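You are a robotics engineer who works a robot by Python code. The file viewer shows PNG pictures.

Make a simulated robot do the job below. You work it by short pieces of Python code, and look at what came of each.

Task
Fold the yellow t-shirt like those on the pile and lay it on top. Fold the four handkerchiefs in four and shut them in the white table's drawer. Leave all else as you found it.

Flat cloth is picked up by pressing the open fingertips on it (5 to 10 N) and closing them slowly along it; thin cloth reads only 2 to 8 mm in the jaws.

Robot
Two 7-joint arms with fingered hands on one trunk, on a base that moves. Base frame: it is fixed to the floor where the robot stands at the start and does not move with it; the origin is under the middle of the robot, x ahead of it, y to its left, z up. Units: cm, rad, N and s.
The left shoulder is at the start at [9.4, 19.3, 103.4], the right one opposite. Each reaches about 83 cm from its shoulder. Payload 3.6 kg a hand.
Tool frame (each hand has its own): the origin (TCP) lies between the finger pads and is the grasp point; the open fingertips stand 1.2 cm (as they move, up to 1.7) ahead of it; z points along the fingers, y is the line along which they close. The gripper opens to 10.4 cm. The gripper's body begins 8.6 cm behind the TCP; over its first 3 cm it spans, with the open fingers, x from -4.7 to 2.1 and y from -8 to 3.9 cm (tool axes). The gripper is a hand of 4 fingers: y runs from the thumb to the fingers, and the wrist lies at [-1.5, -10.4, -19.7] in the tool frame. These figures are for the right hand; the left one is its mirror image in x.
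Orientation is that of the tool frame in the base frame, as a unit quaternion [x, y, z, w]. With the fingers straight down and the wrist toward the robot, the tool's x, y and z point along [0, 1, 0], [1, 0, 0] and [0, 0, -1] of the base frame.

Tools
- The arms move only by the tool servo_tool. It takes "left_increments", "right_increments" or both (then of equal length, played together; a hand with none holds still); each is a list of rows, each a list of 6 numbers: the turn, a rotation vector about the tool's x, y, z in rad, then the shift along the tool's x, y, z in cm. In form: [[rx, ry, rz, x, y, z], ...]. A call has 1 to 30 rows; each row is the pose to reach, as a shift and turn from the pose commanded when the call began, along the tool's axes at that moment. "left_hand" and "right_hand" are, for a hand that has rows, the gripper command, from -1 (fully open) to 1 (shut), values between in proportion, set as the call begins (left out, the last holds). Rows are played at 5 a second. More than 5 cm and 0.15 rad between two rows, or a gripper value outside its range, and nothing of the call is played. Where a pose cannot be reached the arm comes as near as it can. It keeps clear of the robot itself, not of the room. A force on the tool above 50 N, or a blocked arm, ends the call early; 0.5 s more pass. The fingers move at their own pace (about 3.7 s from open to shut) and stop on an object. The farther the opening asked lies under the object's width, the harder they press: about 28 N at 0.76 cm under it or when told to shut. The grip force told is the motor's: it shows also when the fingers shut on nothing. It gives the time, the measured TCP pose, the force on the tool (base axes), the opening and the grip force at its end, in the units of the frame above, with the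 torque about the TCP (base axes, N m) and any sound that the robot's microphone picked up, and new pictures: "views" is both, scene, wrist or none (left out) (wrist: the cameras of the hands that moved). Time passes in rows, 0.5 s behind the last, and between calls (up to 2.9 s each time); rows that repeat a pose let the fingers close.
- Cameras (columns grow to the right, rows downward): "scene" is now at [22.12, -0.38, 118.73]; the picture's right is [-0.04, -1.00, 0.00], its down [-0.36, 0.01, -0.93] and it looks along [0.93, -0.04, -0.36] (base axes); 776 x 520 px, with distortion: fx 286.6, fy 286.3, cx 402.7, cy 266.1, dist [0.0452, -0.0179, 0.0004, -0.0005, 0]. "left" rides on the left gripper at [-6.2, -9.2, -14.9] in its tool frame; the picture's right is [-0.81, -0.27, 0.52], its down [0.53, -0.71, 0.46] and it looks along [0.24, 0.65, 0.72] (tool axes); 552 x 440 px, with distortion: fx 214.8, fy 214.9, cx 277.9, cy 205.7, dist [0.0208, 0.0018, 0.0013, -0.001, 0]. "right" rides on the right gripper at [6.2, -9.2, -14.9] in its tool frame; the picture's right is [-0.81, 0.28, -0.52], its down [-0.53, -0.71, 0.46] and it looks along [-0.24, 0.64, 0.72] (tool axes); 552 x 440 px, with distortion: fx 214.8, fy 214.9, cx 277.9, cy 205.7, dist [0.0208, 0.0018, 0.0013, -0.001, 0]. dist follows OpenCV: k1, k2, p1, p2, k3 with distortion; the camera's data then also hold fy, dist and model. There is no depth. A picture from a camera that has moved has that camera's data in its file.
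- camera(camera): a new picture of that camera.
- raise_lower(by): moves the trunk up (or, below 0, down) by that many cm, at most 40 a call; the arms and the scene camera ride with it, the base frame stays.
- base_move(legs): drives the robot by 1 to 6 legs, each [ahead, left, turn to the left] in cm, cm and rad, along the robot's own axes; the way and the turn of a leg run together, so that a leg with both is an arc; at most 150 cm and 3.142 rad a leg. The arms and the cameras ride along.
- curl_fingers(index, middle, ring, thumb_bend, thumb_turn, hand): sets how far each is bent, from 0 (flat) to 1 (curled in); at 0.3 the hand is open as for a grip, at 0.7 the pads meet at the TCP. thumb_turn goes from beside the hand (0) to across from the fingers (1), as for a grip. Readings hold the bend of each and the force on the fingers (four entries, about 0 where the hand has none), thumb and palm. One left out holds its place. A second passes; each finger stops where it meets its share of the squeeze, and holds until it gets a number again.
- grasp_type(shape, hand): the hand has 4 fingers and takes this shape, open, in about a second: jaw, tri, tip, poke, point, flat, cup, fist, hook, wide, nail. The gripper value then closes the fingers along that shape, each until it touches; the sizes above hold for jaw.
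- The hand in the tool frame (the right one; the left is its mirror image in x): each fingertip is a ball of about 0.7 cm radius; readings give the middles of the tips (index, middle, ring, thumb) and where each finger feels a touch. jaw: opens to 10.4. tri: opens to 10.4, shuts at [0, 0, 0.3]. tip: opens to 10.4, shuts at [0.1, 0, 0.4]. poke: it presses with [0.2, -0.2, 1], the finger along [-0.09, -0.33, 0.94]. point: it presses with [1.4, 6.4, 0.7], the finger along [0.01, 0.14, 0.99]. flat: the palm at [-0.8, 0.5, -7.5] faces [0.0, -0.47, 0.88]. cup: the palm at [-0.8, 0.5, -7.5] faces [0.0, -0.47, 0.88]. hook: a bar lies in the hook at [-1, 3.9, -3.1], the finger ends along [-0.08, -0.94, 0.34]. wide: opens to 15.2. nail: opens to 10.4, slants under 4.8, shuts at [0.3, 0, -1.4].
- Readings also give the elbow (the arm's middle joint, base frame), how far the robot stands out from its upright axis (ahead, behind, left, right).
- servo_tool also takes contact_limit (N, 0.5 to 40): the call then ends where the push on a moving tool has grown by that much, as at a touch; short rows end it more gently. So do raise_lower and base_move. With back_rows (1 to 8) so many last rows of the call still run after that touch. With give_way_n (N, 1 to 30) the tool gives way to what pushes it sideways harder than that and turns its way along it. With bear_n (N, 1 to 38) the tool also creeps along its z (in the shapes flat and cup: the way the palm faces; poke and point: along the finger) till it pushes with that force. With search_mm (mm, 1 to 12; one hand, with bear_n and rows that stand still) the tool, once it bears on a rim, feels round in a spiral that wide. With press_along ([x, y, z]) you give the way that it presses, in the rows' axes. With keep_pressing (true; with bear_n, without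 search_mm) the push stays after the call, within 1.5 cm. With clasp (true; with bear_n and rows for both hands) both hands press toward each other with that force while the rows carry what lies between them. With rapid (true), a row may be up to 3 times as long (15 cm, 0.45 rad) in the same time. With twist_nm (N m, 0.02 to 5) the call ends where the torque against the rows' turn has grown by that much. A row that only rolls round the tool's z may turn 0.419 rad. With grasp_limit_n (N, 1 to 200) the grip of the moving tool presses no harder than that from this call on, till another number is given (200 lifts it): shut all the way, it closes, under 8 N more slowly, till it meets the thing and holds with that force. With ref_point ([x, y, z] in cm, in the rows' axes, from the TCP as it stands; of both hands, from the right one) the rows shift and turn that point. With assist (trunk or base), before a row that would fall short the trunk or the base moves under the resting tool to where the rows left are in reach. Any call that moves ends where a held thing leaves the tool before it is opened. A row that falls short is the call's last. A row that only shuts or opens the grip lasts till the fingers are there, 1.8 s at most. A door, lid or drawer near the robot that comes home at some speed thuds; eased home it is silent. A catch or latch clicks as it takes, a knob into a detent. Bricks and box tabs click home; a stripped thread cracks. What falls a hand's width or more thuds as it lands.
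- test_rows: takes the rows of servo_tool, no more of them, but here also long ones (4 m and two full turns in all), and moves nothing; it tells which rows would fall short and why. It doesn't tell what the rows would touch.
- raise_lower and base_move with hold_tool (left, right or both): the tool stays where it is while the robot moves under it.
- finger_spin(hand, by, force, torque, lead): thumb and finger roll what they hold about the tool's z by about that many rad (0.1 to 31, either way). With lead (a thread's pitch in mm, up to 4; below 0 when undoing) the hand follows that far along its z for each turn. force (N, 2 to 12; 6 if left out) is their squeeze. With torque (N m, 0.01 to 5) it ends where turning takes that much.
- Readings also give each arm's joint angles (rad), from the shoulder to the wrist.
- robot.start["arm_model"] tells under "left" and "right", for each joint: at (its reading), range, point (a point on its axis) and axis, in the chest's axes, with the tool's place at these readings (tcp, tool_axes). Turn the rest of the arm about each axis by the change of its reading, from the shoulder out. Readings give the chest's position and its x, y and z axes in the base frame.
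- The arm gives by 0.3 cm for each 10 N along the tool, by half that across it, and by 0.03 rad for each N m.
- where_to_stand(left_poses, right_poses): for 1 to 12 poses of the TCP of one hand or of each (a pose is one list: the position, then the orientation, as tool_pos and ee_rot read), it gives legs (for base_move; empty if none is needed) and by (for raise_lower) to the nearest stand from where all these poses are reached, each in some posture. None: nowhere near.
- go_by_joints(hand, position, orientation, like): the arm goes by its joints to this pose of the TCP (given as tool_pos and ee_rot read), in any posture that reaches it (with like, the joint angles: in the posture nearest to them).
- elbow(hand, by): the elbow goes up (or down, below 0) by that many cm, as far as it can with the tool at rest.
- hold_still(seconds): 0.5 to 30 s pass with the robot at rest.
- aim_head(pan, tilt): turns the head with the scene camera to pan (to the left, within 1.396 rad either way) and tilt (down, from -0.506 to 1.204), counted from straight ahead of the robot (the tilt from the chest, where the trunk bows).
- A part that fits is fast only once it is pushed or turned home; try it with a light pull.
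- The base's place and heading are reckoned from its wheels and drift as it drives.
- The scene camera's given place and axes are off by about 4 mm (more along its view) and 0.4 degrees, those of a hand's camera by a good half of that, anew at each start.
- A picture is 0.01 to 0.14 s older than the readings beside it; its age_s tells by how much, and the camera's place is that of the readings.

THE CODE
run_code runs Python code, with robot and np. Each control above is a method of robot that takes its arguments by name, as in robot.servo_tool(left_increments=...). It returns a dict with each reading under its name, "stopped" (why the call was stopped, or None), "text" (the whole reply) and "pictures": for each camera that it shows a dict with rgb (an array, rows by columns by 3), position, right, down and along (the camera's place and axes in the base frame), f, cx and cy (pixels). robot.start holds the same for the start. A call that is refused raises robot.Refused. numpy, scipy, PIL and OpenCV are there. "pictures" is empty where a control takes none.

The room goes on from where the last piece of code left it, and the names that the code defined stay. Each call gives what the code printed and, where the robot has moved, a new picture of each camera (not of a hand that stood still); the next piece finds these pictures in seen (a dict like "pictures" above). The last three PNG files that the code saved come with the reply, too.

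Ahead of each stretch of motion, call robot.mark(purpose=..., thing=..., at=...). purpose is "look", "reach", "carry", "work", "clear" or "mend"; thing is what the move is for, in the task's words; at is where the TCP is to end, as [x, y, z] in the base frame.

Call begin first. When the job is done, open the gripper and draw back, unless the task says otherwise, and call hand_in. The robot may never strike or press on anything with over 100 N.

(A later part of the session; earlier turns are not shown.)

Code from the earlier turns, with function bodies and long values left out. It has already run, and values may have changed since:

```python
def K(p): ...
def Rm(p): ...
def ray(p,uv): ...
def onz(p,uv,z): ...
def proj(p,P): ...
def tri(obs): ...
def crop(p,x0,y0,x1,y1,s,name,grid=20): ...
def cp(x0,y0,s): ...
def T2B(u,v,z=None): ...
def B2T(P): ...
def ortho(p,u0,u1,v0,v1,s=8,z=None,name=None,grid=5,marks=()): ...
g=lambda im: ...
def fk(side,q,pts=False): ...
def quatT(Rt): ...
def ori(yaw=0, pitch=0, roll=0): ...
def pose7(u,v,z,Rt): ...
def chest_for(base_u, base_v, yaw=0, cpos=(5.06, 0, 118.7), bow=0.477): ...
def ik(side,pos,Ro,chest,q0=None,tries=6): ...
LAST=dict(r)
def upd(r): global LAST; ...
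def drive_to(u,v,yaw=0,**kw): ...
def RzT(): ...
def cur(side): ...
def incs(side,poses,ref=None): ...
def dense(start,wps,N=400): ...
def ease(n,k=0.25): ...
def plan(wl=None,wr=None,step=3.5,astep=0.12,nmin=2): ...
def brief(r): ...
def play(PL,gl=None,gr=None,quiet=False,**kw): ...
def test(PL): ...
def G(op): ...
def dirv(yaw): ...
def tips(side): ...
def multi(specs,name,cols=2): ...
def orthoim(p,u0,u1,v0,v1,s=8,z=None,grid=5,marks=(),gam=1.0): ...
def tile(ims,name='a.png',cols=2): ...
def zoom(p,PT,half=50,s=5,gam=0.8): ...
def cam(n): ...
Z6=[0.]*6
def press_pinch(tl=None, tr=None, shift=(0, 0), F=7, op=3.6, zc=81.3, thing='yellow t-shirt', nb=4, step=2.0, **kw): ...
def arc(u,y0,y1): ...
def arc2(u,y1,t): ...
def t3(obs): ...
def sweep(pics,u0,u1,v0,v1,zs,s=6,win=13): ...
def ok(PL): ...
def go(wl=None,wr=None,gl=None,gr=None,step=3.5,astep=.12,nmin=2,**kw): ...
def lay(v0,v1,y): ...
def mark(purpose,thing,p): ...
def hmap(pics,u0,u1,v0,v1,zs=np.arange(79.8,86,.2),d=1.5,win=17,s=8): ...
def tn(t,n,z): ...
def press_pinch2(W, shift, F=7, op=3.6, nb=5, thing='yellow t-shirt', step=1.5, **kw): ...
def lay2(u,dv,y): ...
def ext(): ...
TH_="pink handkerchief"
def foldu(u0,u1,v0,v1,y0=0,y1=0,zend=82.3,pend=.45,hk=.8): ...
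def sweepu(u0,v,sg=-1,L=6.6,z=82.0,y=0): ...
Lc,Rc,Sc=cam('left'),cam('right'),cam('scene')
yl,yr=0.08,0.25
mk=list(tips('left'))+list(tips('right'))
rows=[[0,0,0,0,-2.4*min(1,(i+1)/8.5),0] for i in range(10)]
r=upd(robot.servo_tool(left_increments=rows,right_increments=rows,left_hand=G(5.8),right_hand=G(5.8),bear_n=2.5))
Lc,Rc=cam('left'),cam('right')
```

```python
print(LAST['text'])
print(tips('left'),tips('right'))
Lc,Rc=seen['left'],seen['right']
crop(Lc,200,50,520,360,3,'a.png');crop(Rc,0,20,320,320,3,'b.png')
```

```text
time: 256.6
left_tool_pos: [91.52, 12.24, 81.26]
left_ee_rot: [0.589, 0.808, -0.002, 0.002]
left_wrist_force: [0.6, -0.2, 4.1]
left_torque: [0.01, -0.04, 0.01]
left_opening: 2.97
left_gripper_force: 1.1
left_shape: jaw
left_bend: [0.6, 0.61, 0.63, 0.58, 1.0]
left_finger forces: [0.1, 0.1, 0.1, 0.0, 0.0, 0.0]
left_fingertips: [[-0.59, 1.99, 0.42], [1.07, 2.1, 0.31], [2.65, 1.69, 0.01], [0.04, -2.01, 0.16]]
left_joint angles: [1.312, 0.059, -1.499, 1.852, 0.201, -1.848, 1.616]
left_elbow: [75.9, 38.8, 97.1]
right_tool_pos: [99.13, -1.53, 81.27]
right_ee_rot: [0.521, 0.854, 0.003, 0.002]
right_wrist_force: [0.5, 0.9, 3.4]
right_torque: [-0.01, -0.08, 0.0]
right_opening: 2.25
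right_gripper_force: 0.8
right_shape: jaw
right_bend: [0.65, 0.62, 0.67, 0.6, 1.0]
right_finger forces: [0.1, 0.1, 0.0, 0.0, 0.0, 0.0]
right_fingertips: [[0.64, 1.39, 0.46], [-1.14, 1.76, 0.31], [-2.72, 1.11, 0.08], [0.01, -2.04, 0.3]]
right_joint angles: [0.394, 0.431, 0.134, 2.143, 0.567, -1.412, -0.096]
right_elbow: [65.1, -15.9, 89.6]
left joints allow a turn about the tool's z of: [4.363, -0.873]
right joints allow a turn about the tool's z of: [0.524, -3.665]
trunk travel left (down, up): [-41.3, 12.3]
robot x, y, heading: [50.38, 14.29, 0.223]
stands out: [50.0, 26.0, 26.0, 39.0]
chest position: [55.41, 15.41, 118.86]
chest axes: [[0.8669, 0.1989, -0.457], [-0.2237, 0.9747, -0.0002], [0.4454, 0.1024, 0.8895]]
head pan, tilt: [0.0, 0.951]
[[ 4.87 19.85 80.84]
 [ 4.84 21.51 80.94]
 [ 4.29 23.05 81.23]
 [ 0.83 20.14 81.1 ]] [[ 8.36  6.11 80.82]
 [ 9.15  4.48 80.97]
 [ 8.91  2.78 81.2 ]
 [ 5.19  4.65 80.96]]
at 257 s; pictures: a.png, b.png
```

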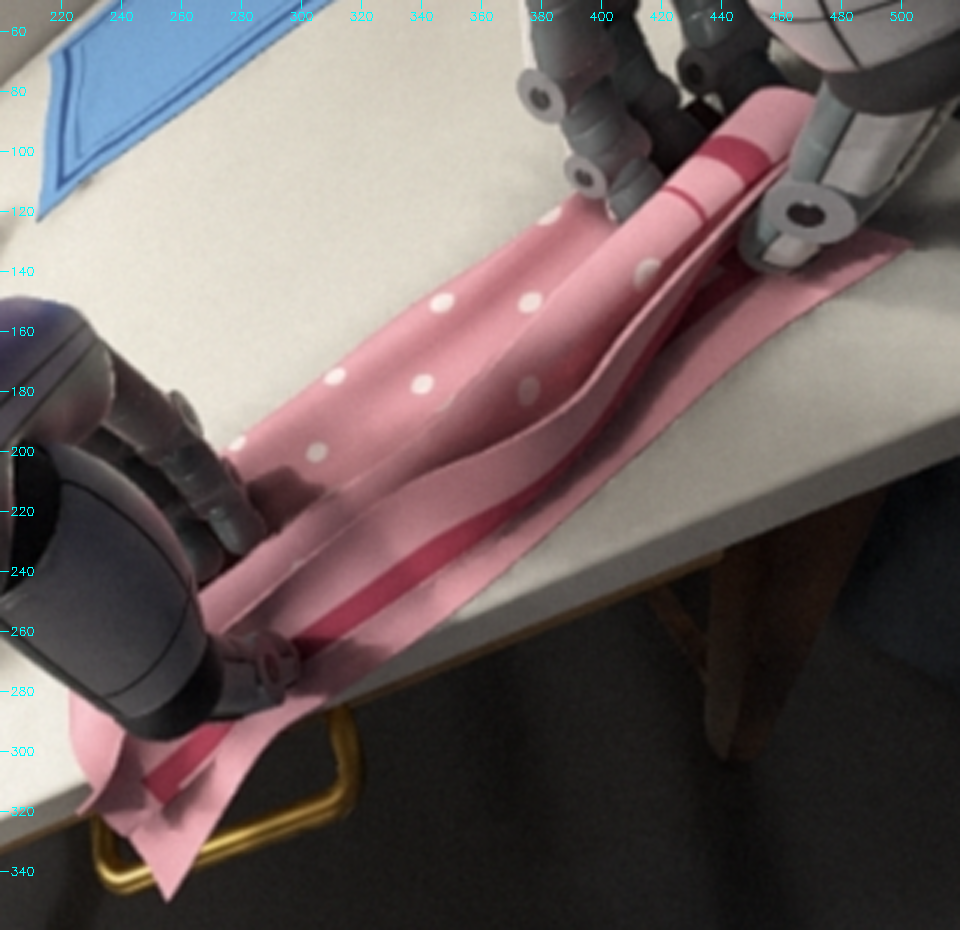

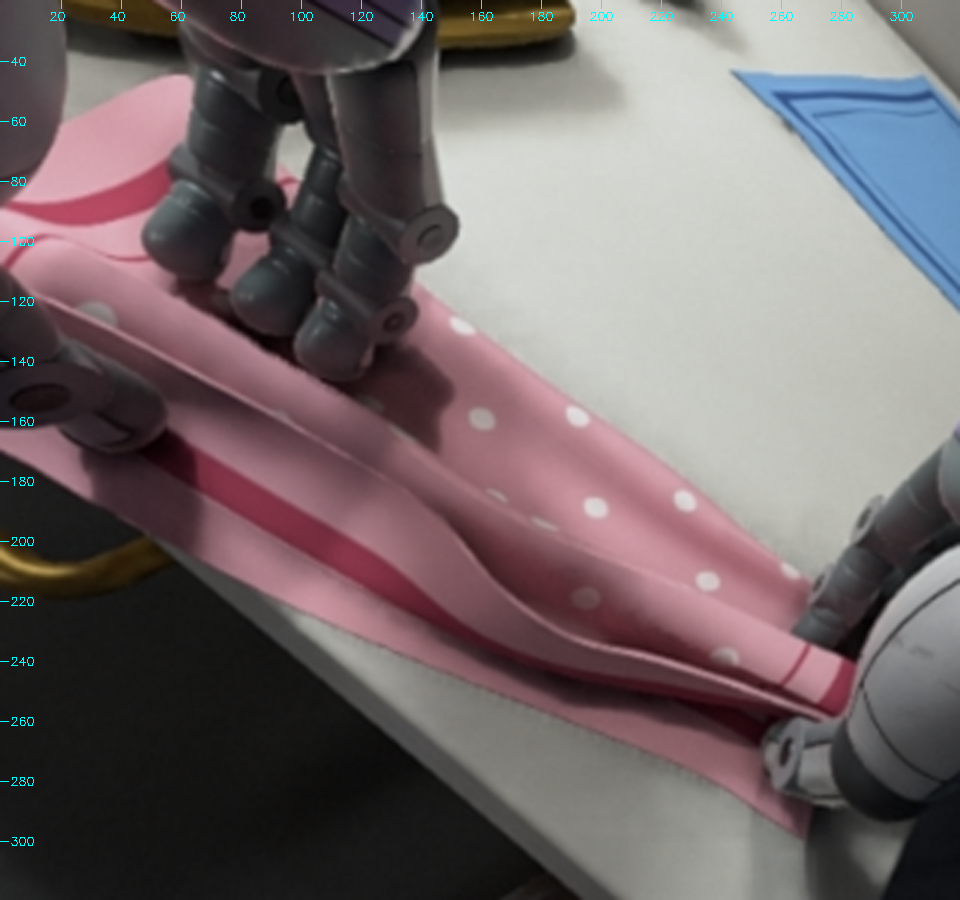

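```python
mark("clear",TH_,(12,5,89))
r=go([((3.0,20.3,84),ori(.08,-.05)),((7,26,90),ori(-.3)),((10,34,94),ori(-.5))],[((7.3,5.15,84),None),((14,4.5,89),ori(.1))],step=2.5);print('ext',ext())
Lc,Rc,Sc=cam('left'),cam('right'),cam('scene')
tile([orthoim(p,-5,22,-3,32,16,z=80.3) for p in(Sc,Lc,Rc)],cols=3)
```

```text
t 259.6 stopped: None 
  l [10.08 33.99 93.88] yaw -0.50 z [ 0.  0. -1.] F [-0.1, -0.2, -0.2] open 5.61 grip 0.2 ff [0.1, 0.0, 0.0, 0.0, 0.0, 0.1] elb [ -6.  67. 106.]
  r [14.    4.45 88.78] yaw 0.10 z [-0.01 -0.   -1.  ] F [-0.1, 0.4, 0.0] open 5.67 grip 0.0 ff [0.0, 0.0, 0.0, 0.0, 0.0, 0.1] elb [-19.  -2.  92.]
  > left joints allow a turn about the tool's z of: [3.665, -2.094]
  > right joints allow a turn about the tool's z of: [2.269, -3.491]
ext -8.5
at 260 s; pictures: scene, right, left, a.png
```

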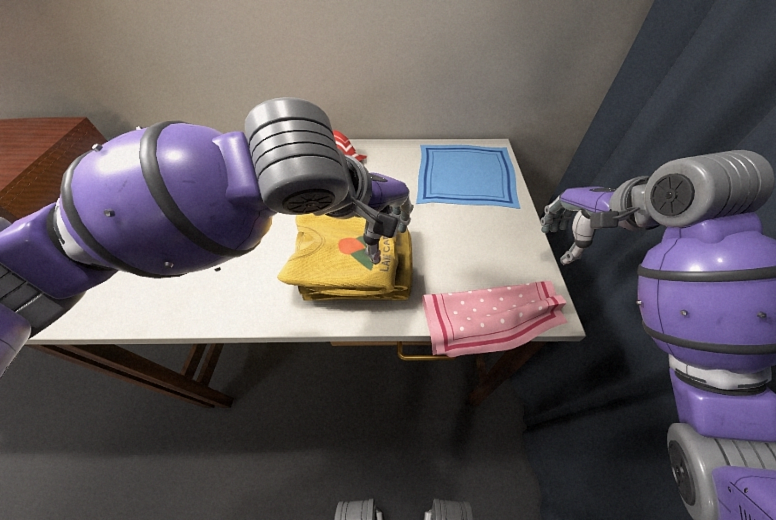

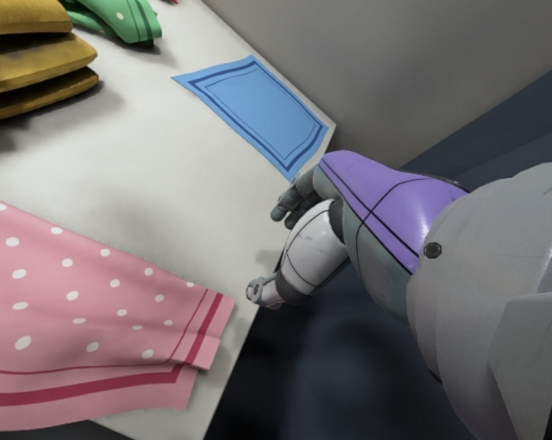

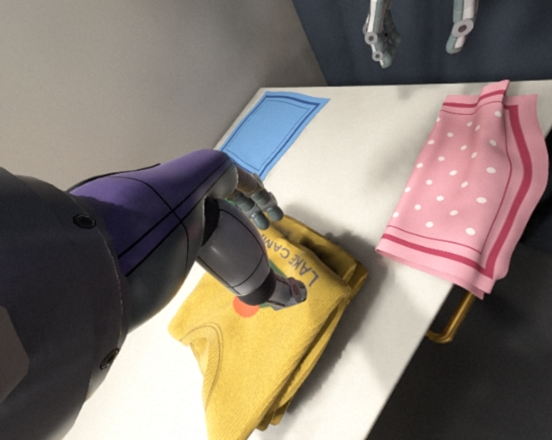

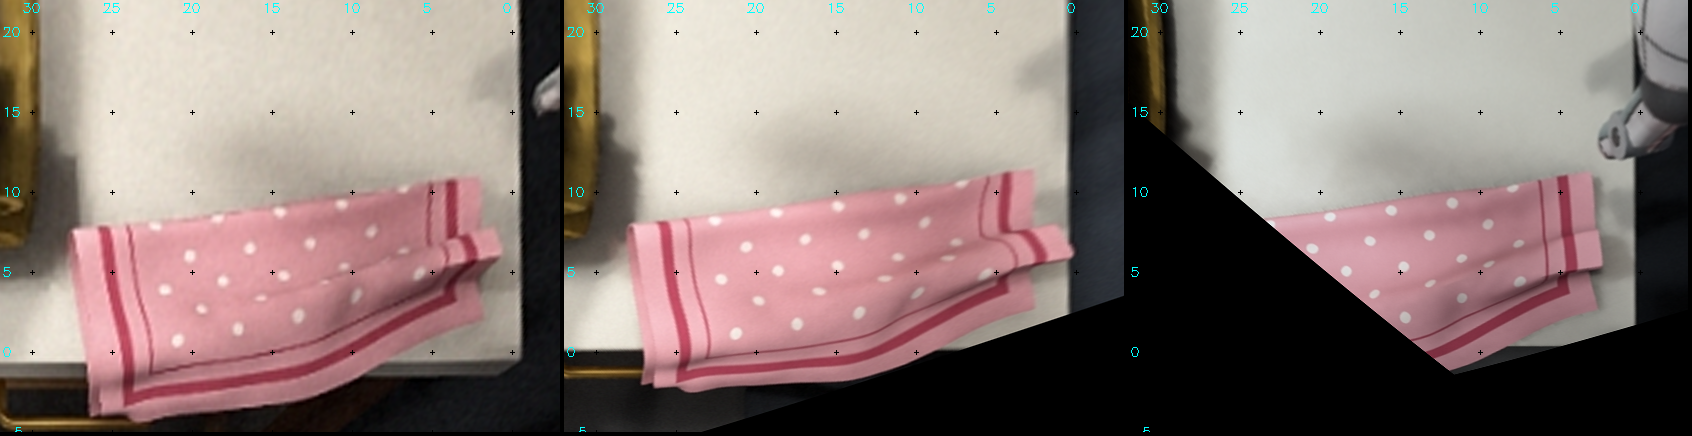

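```python
mark("reach",TH_,(9.6,5.2,81.7))
r=go([((8,27,90),ori(-.2)),((6.6,23.6,85),ori(0.05)),((6.6,23.6,81.6),None)],[((10.5,5,86),ori(.1)),((9.7,5.2,83.5),None),((9.7,5.2,81.6),None)],G(0.4),G(0.4),step=2.0,nmin=10,quiet=True)
r=upd(robot.servo_tool(left_increments=[Z6]*3,right_increments=[Z6]*3,bear_n=2));brief(r)
mark("work",TH_,(17,5.4,81.3))
pl0,pr0=cur('left')[0],cur('right')[0]
r=go([((17,23.8,pl0[2]),ori(-.05))],[((17,5.2,pr0[2]),ori(0))],step=1.2,bear_n=2)
mark("clear",TH_,(22,3,88))
r=go([((17.3,23.8,84),None),((15,20,89),ori(-.7))],[((17.3,5.2,84),None),((27,3,90),ori(0))],step=2.5);print('ext',ext())
Lc,Rc,Sc=cam('left'),cam('right'),cam('scene')
tile([orthoim(p,-2,24,-3,32,16,z=80.3) for p in(Sc,Lc,Rc)],cols=3)
```

```text
t 263.7 stopped: None 
  l [ 6.48 23.62 81.34] yaw 0.05 z [-0.01  0.   -1.  ] F [-0.1, -0.1, 0.6] open 0.36 grip 0.1 ff [0.0, 0.0, 0.0, 0.0, 0.0, 0.0] elb [-6. 53. 98.]
  r [ 9.71  5.19 81.38] yaw 0.10 z [ 0. -0. -1.] F [-0.2, 0.1, 0.5] open 0.33 grip 0.0 ff [0.0, 0.0, 0.1, 0.0, 0.1, 0.0] elb [-27.  -1.  90.]
  > left joints allow a turn about the tool's z of: [4.189, -1.571]
  > right joints allow a turn about the tool's z of: [0.698, -3.665]
t 266.4 stopped: None 
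  l [16.97 23.8  81.31] yaw -0.05 z [ 0. -0. -1.] F [-0.6, -0.2, 1.8] open 0.39 grip 0.1 ff [0.1, 0.0, 0.0, 0.0, 0.0, 0.1] elb [ -4.  53. 101.]
  r [17.05  5.15 81.32] yaw -0.00 z [ 0.  0. -1.] F [-0.3, 0.4, 0.8] open 0.45 grip 0.0 ff [0.0, 0.0, 0.0, 0.1, 0.1, 0.0] elb [-20.   1.  90.]
  > left joints allow a turn about the tool's z of: [2.094, -1.396]
  > right joints allow a turn about the tool's z of: [0.873, -2.967]
t 268.7 stopped: None 
  l [15.   19.94 88.93] yaw -0.70 z [ 0. -0. -1.] F [0.1, -0.4, -0.2] open 0.36 grip 0.0 ff [0.0, 0.1, 0.1, 0.0, 0.0, 0.1] elb [ -2.  55. 105.]
  r [26.96  2.98 89.99] yaw -0.00 z [-0.  0. -1.] F [-0.4, 0.0, 0.4] open 0.3 grip 0.1 ff [0.0, 0.0, 0.0, 0.0, 0.0, 0.0] elb [-9.  1. 97.]
  > left joints allow a turn about the tool's z of: [1.745, -1.92]
  > right joints allow a turn about the tool's z of: [1.92, -1.222]
ext -5.5
at 269 s; pictures: scene, right, left, a.png
```

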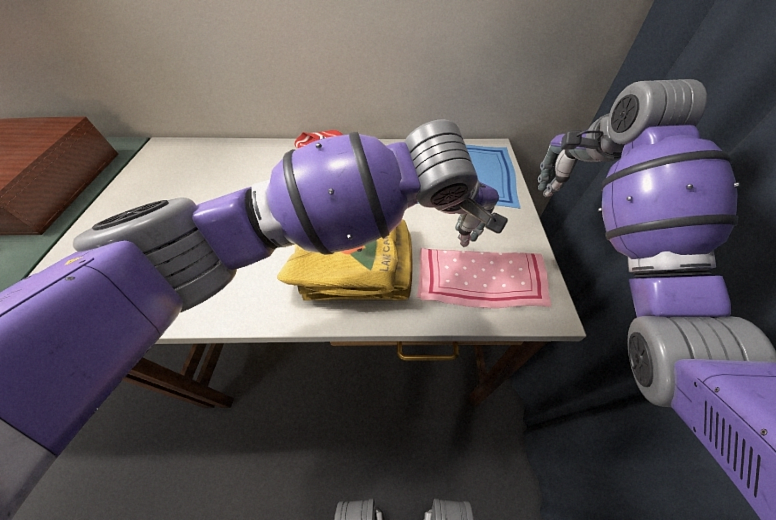

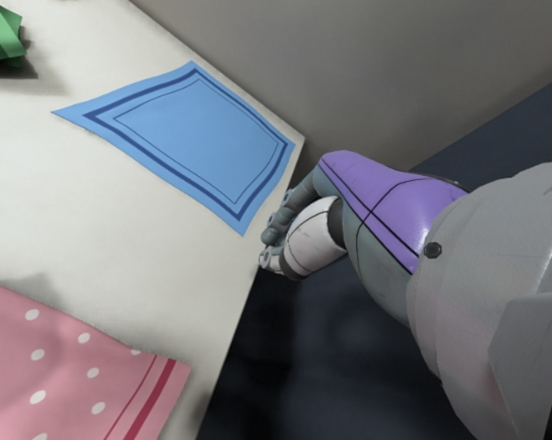

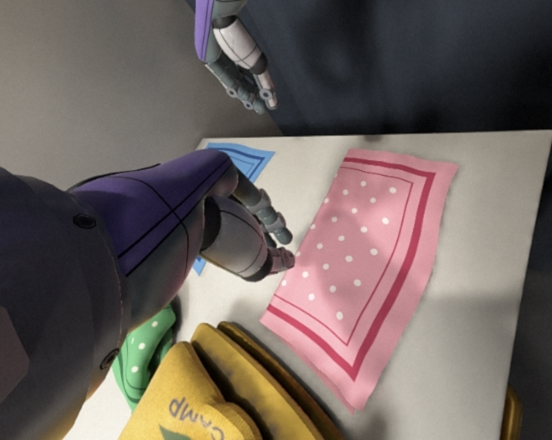

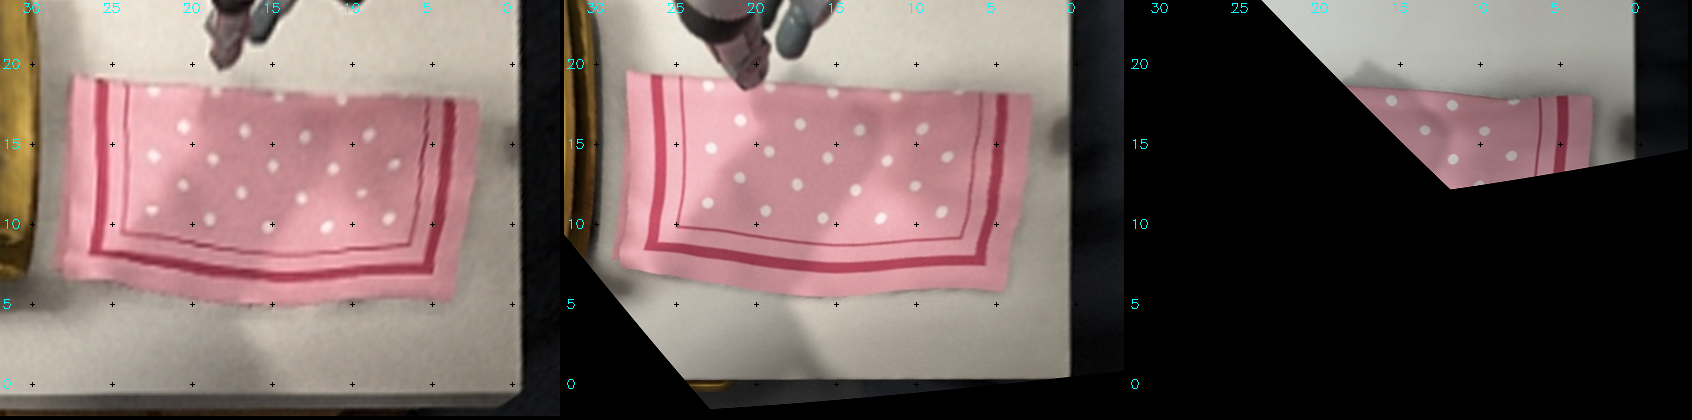

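```python
MEND=False
yl=-1.5
mark("reach",TH_,(10.4,4.5,83.5))
r=go([((12,10,88),ori(-1.25)),((10.4,4.5,83.5),ori(yl))],[((27,3,100),None),((25,3,106),ori(0,.3))],G(2.7),None,step=3);print('ext',ext())
Lc,Rc,Sc=cam('left'),cam('right'),cam('scene')
tile([orthoim(p,0,22,-3,19,22,z=80.3,marks=tips('left')) for p in(Sc,Lc)])
```

```text
t 271.1 stopped: None 
  l [10.39  4.56 83.57] yaw -1.50 z [-0.01  0.   -1.  ] F [0.3, -0.1, -0.3] open 2.55 grip 0.1 ff [0.0, 0.1, 0.1, 0.2, 0.1, 0.1] elb [ -3.  40. 107.]
  r [ 24.88   2.99 105.98] yaw 0.00 z [ 0.3   0.   -0.95] F [-0.1, 0.1, -0.2] open 0.3 grip 0.1 ff [0.0, 0.1, 0.1, 0.0, 0.0, 0.1] elb [-9. -0. 99.]
  > left joints allow a turn about the tool's z of: [0.349, -0.873]
  > right joints allow a turn about the tool's z of: [1.396, -2.443]
ext -6.5
at 271 s; pictures: scene, right, left, a.png
```

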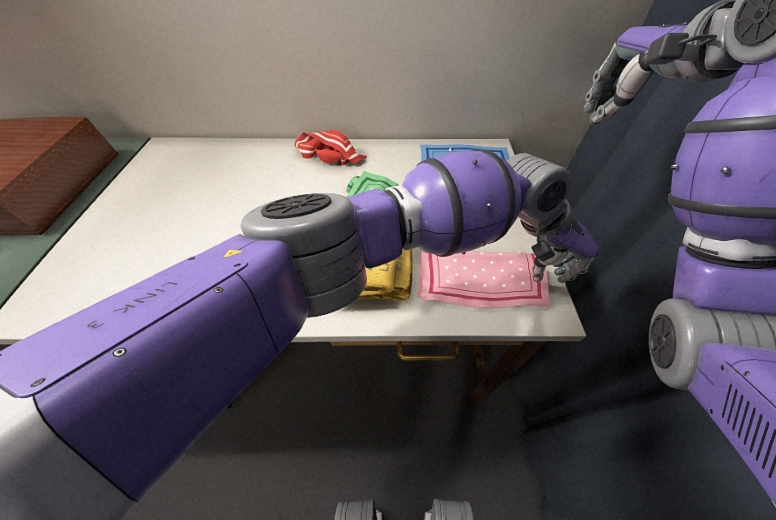

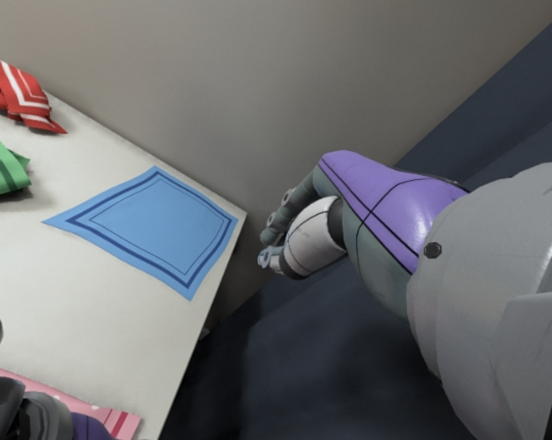

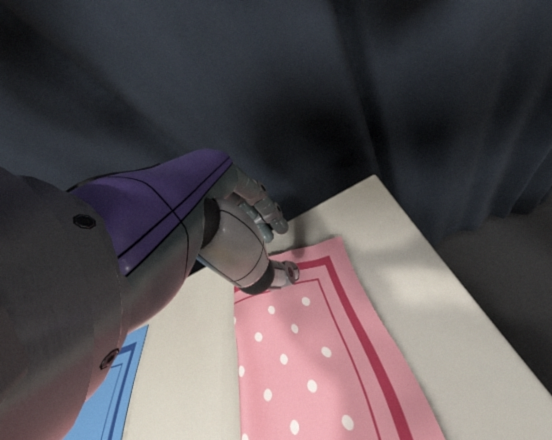

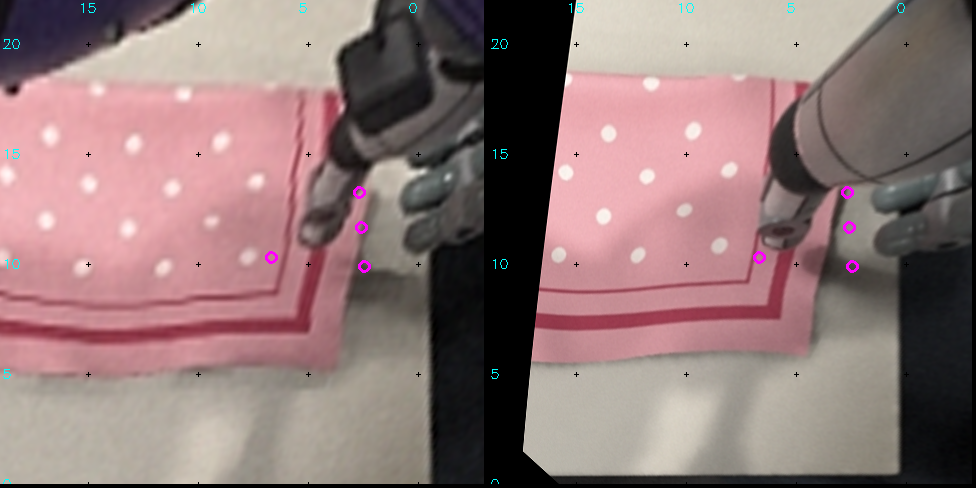

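```python
r=press_pinch2({'left':[((10.5,4.6,81.6),None)]},{'left':-1.3},F=7,op=2.6,nb=4,step=1.0,thing=TH_)
mark("work",TH_,(10.9,10,87.5))
r=go([((10.6,6.3,83.5),None),((10.9,10,87.5),ori(-1.55,0,-.1))],None,step=1.5)
Lc,Sc=cam('left'),cam('scene')
tile([zoom(Lc,cur('left')[0],110,2.7),zoom(Sc,(11,12,83),60,5)])
```

```text
t 272.9 stopped: None 
  l [10.49  4.6  81.25] yaw -1.50 z [-0.01  0.   -1.  ] F [-0.6, 0.7, 8.1] open 2.64 grip 0.1 ff [0.0, 0.0, 0.0, 0.1, 0.0, 0.1] elb [ -3.  40. 106.]
  r [ 24.82   3.   105.99] yaw 0.00 z [ 0.3   0.   -0.95] F [0.1, 0.3, -0.3] open 0.3 grip 0.1 ff [0.0, 0.0, 0.1, 0.1, 0.0, 0.0] elb [-9. -0. 99.]
  > left joints allow a turn about the tool's z of: [0.175, -0.873]
t 274.8 stopped: None 
  l [10.34  5.82 81.3 ] yaw -1.50 z [-0.  0. -1.] F [-0.9, 0.5, 6.7] open 0.0 grip 28.4 ff [0.0, 0.0, 0.0, 0.1, 0.0, 0.0] elb [ -3.  41. 105.]
  r [ 24.83   3.01 106.  ] yaw 0.00 z [ 0.3   0.   -0.95] F [-0.1, 0.2, 0.0] open 0.3 grip 0.0 ff [0.1, 0.0, 0.0, 0.0, 0.0, 0.0] elb [-9. -0. 99.]
  > left joints allow a turn about the tool's z of: [0.349, -1.047]
t 276.6 stopped: None 
  l [10.93 10.07 87.24] yaw -1.55 z [ 0.  -0.1 -1. ] F [0.1, -0.3, -0.5] open 0.0 grip 28.0 ff [0.1, 0.0, 0.1, 0.0, 0.0, 0.0] elb [ -0.  48. 107.]
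  r [ 24.86   2.99 105.99] yaw 0.00 z [ 0.3   0.   -0.95] F [-0.2, 0.4, 0.1] open 0.3 grip 0.1 ff [0.0, 0.0, 0.0, 0.1, 0.0, 0.1] elb [-9. -0. 99.]
  > left joints allow a turn about the tool's z of: [0.698, -1.571]
at 277 s; pictures: scene, left, a.png
```

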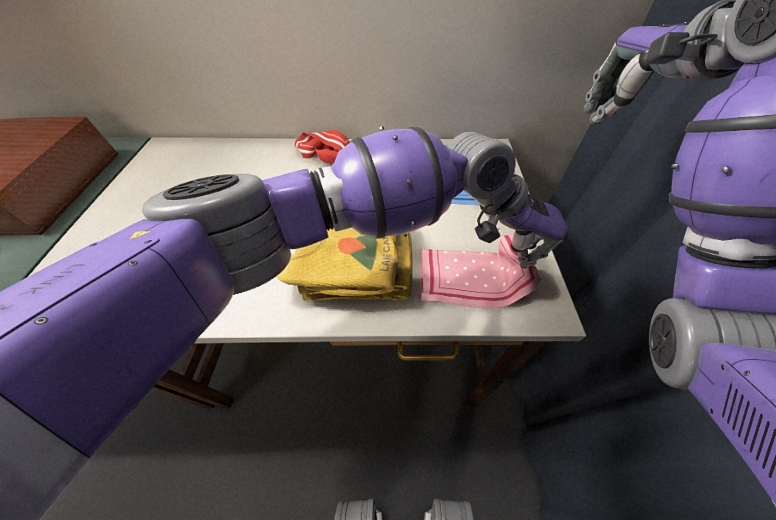

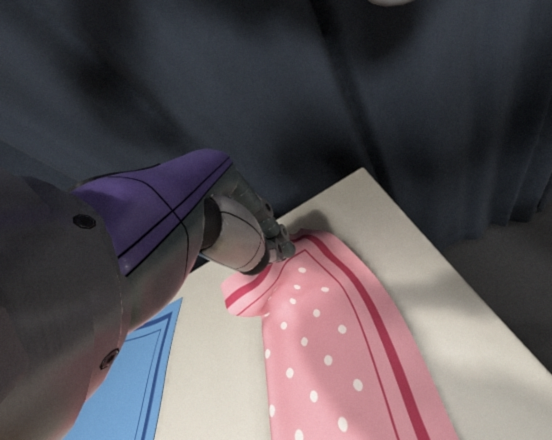

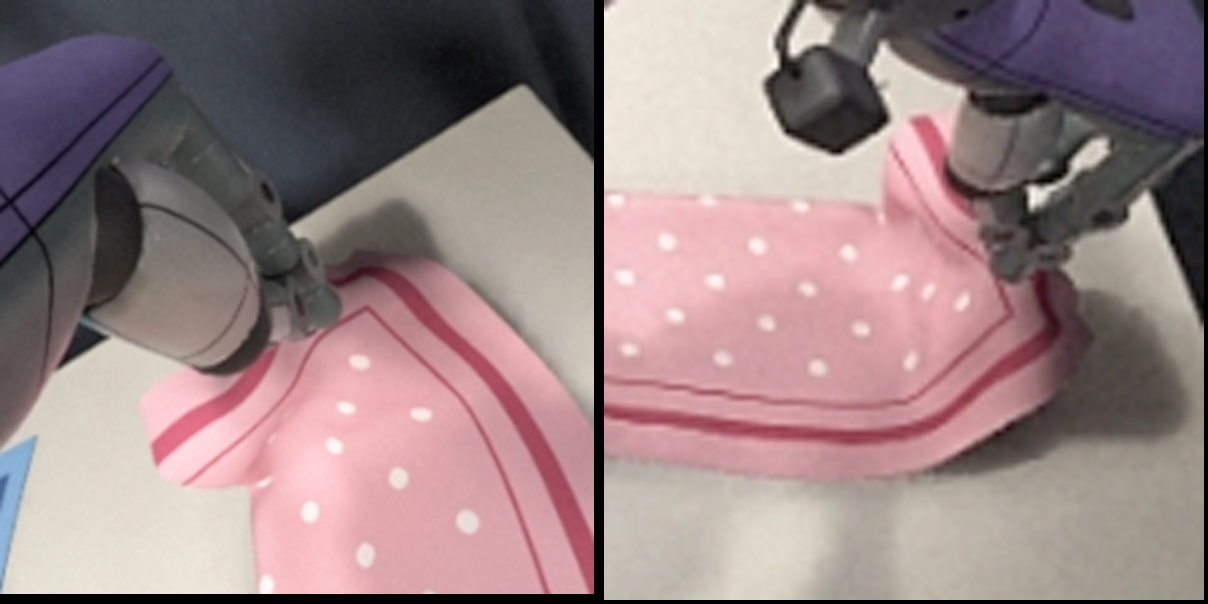

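```python
mark("work",TH_,(11.9,25.2,82.6))
r=go([((11.3,15.5,89.3),ori(-1.6,0,-.2)),((11.7,21,87.3),ori(-1.62,0,-.15)),((11.9,24.2,84.3),ori(-1.62,0,-.03)),((11.9,25.2,82.6),ori(-1.62,0,.03))],None,step=1.5)
Lc,Sc=cam('left'),cam('scene')
tile([zoom(Lc,cur('left')[0],110,2.7),zoom(Sc,(12,22,82),60,5),orthoim(Lc,0,24,10,34,22,z=80.5)],cols=3)
```

```text
t 280.5 stopped: None 
  l [11.94 25.27 82.54] yaw -1.62 z [ 0.    0.03 -1.  ] F [-0.3, -0.6, 0.1] open 0.0 grip 28.2 ff [0.1, 0.1, 0.0, 0.0, 0.0, 0.1] elb [ -2.  59. 106.]
  r [ 24.87   2.98 105.97] yaw 0.00 z [ 0.3   0.   -0.95] F [0.0, 0.1, -0.1] open 0.3 grip 0.0 ff [0.2, 0.1, 0.0, 0.0, 0.0, 0.0] elb [-9. -0. 99.]
  > left joints allow a turn about the tool's z of: [1.222, -3.491]
at 281 s; pictures: scene, left, a.png
```

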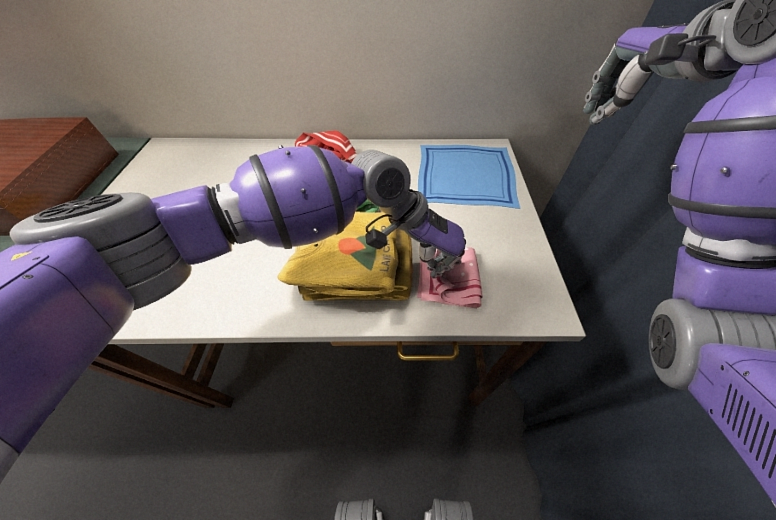

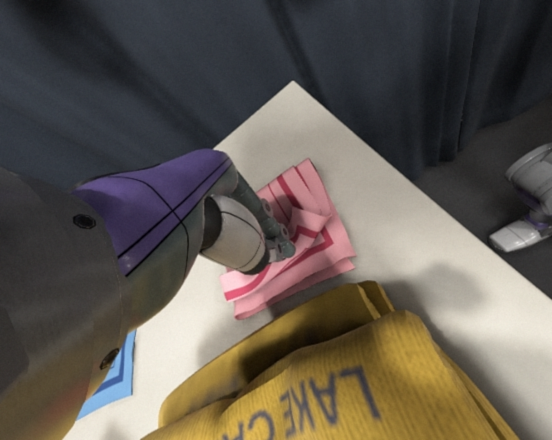

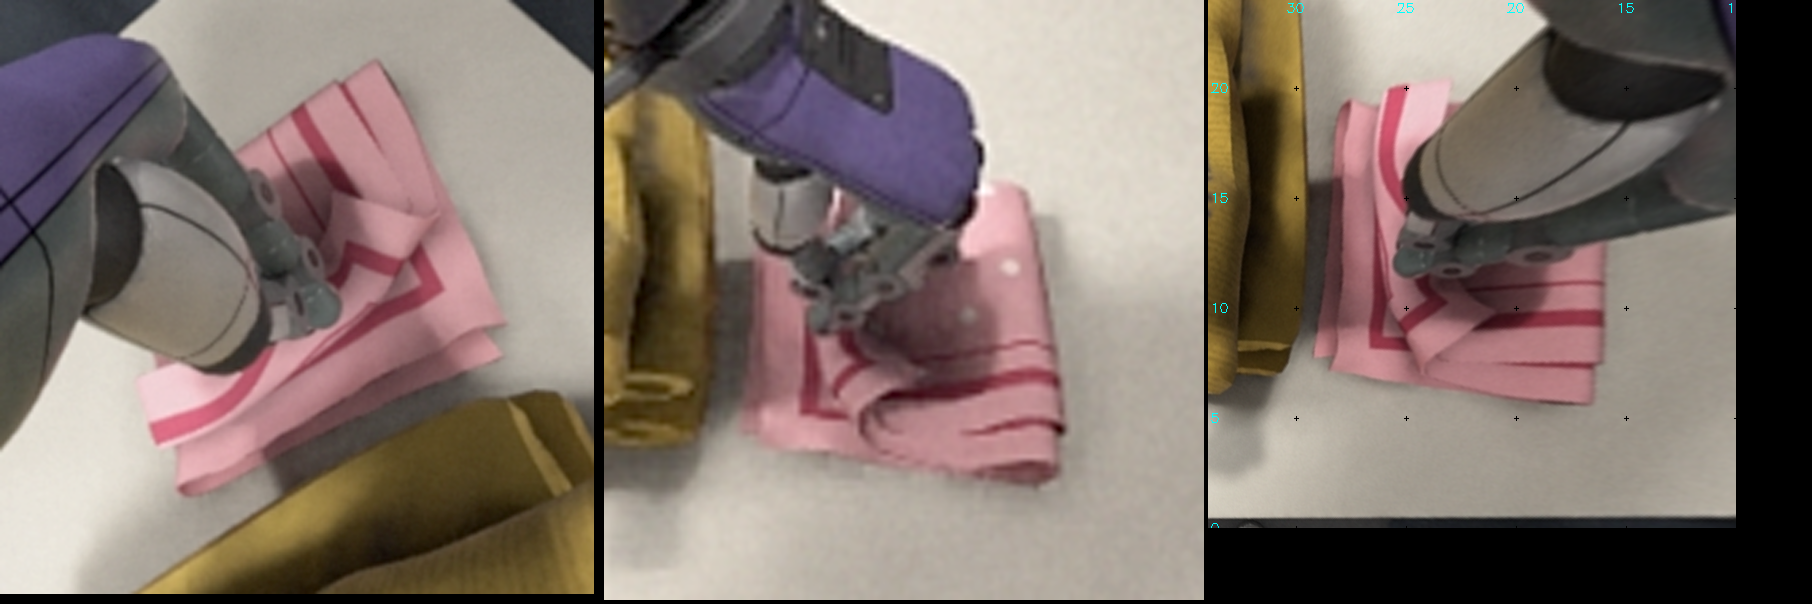

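```python
import inspect
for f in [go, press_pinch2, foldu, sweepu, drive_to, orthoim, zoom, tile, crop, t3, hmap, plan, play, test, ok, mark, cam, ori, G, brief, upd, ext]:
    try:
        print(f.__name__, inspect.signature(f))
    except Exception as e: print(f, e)
ps=cam('scene'); pl=cam('left')
a=orthoim(ps,0,30,8,38,22,z=80.3); b=orthoim(pl,0,30,8,38,22,z=80.3)
tile([a,b],'now.png',2)
print(cur('left')[0],cur('right')[0]); print(tips('left'))
```

```text
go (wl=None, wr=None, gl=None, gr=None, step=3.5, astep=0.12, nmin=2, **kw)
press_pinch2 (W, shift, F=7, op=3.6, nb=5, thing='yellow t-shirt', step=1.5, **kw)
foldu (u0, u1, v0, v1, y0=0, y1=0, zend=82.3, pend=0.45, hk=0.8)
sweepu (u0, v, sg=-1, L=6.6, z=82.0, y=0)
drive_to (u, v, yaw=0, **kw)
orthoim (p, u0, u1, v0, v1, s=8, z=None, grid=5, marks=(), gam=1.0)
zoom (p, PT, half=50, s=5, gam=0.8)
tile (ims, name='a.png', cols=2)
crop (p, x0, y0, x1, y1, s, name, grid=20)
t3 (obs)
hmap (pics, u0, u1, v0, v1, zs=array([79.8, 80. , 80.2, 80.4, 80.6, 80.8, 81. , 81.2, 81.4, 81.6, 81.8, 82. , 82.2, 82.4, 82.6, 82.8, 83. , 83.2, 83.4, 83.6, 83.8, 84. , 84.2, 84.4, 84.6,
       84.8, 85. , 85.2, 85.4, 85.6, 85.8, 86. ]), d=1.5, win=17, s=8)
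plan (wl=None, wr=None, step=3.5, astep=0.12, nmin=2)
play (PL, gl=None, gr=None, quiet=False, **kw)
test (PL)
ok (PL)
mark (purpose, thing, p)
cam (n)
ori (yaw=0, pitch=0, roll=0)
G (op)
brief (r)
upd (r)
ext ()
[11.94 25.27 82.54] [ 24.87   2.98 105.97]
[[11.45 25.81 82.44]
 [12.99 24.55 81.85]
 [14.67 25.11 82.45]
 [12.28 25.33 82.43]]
at 281 s; pictures: now.png
```

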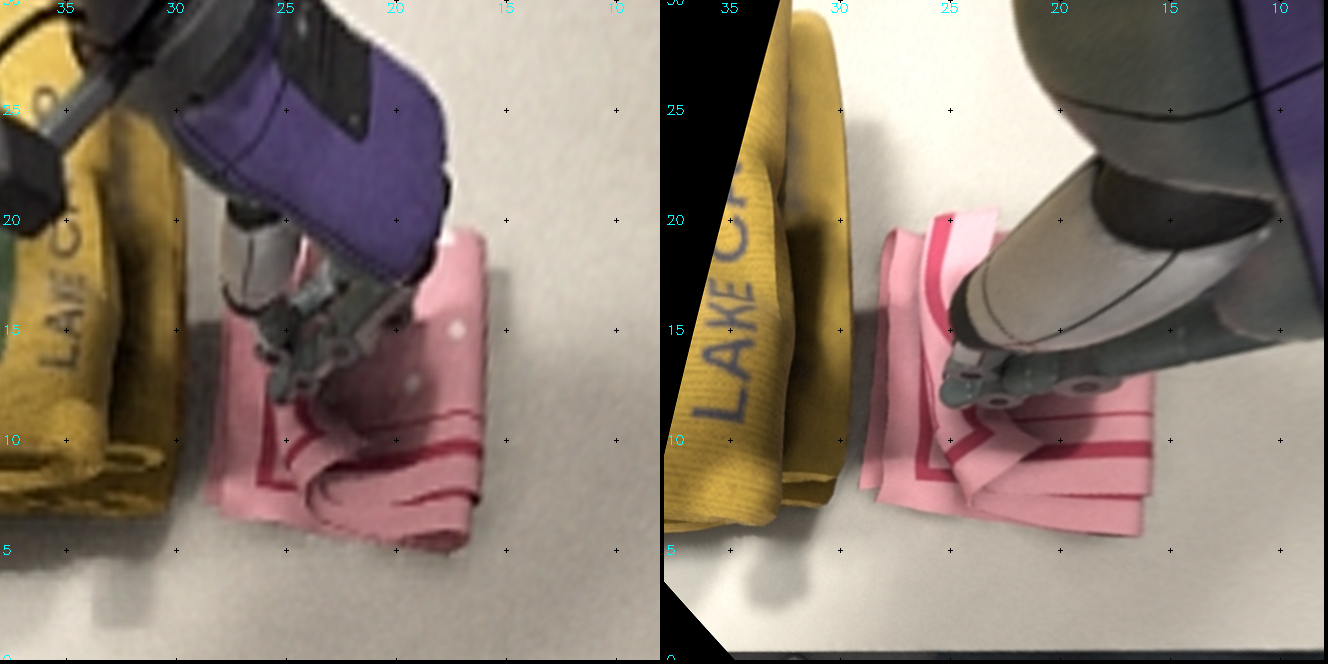

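```python
from PIL import Image
Image.fromarray(ps['rgb']).resize((1552,1040),Image.LANCZOS).save('s.png')
Image.fromarray(pl['rgb']).resize((1104,880),Image.LANCZOS).save('l.png')
```

```text
at 281 s; pictures: s.png, l.png
```

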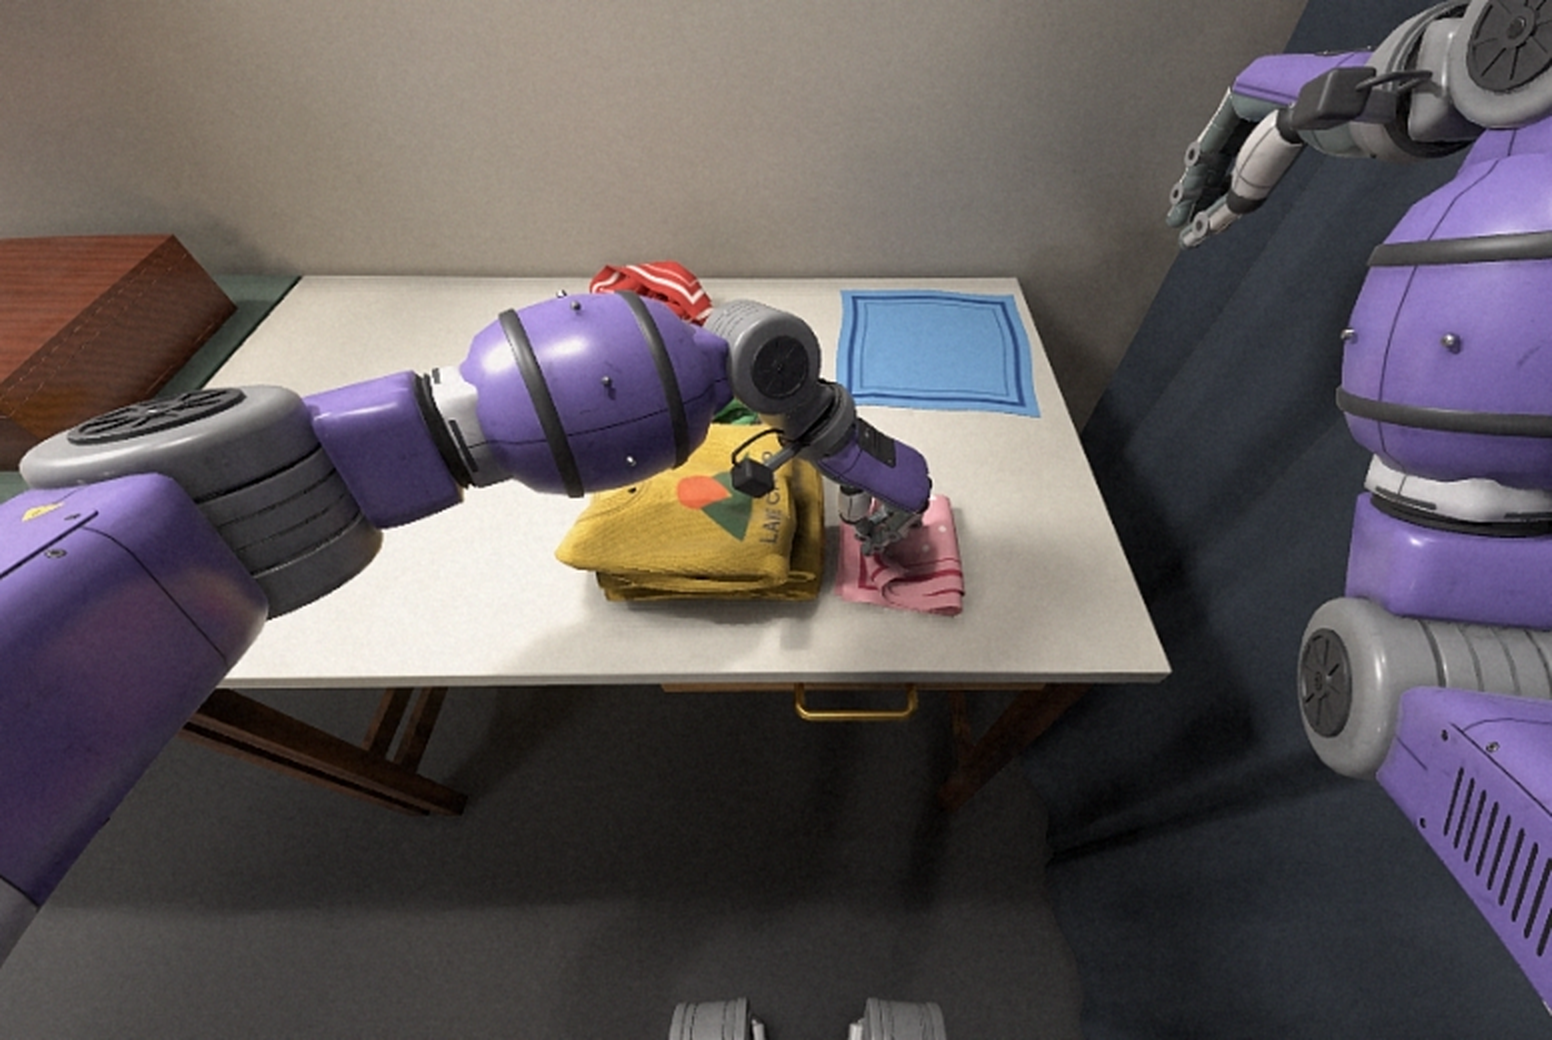

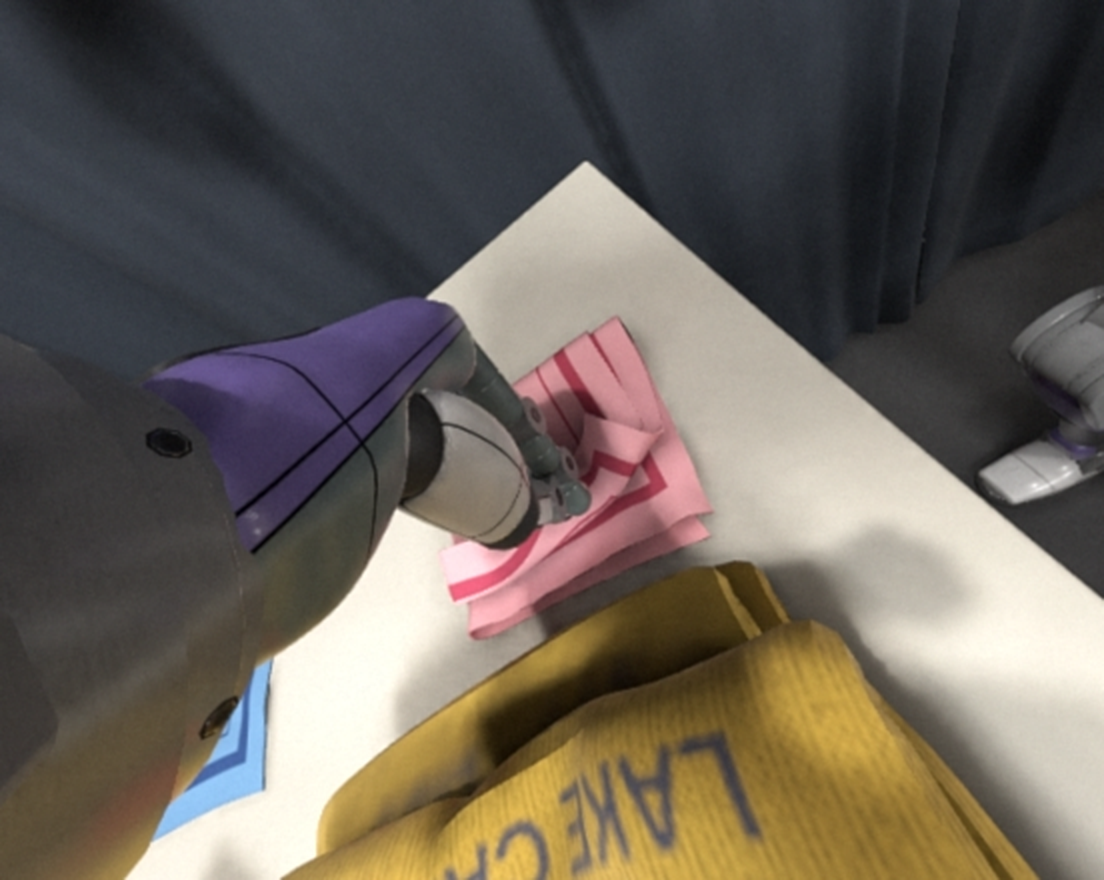

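```python
mark("clear",TH_,(11,26,90))
r=go(wl=[((11.3,25.5,82.4),ori(-1.62,0,.12)),((11.1,26.3,82.3),ori(-1.62,0,.22)),((11.0,27.3,82.3),ori(-1.62,0,.28))],gl=G(1.4),step=.5,quiet=True)
r=go(wl=[((11,27.3,85),ori(-1.62,0,.25)),((11,24,89),ori(-1.62,0,.1))],step=2)
ps=cam('scene'); pl=cam('left')
a=orthoim(ps,0,30,8,38,22,z=80.3); b=orthoim(pl,0,30,8,38,22,z=80.3)
tile([a,b],'now.png',2)
```

```text
t 284.4 stopped: None 
  l [11.   23.96 88.95] yaw -1.62 z [-0.    0.1  -0.99] F [-0.2, -0.3, -0.3] open 1.47 grip 0.0 ff [0.0, 0.0, 0.0, 0.0, 0.0, 0.1] elb [ -0.  58. 110.]
  r [ 24.87   2.97 105.98] yaw 0.00 z [ 0.3   0.   -0.95] F [-0.2, 0.0, -0.1] open 0.3 grip 0.1 ff [0.1, 0.1, 0.1, 0.1, 0.0, 0.0] elb [-9. -0. 99.]
  > left joints allow a turn about the tool's z of: [1.396, -3.316]
at 285 s; pictures: scene, left, now.png
```

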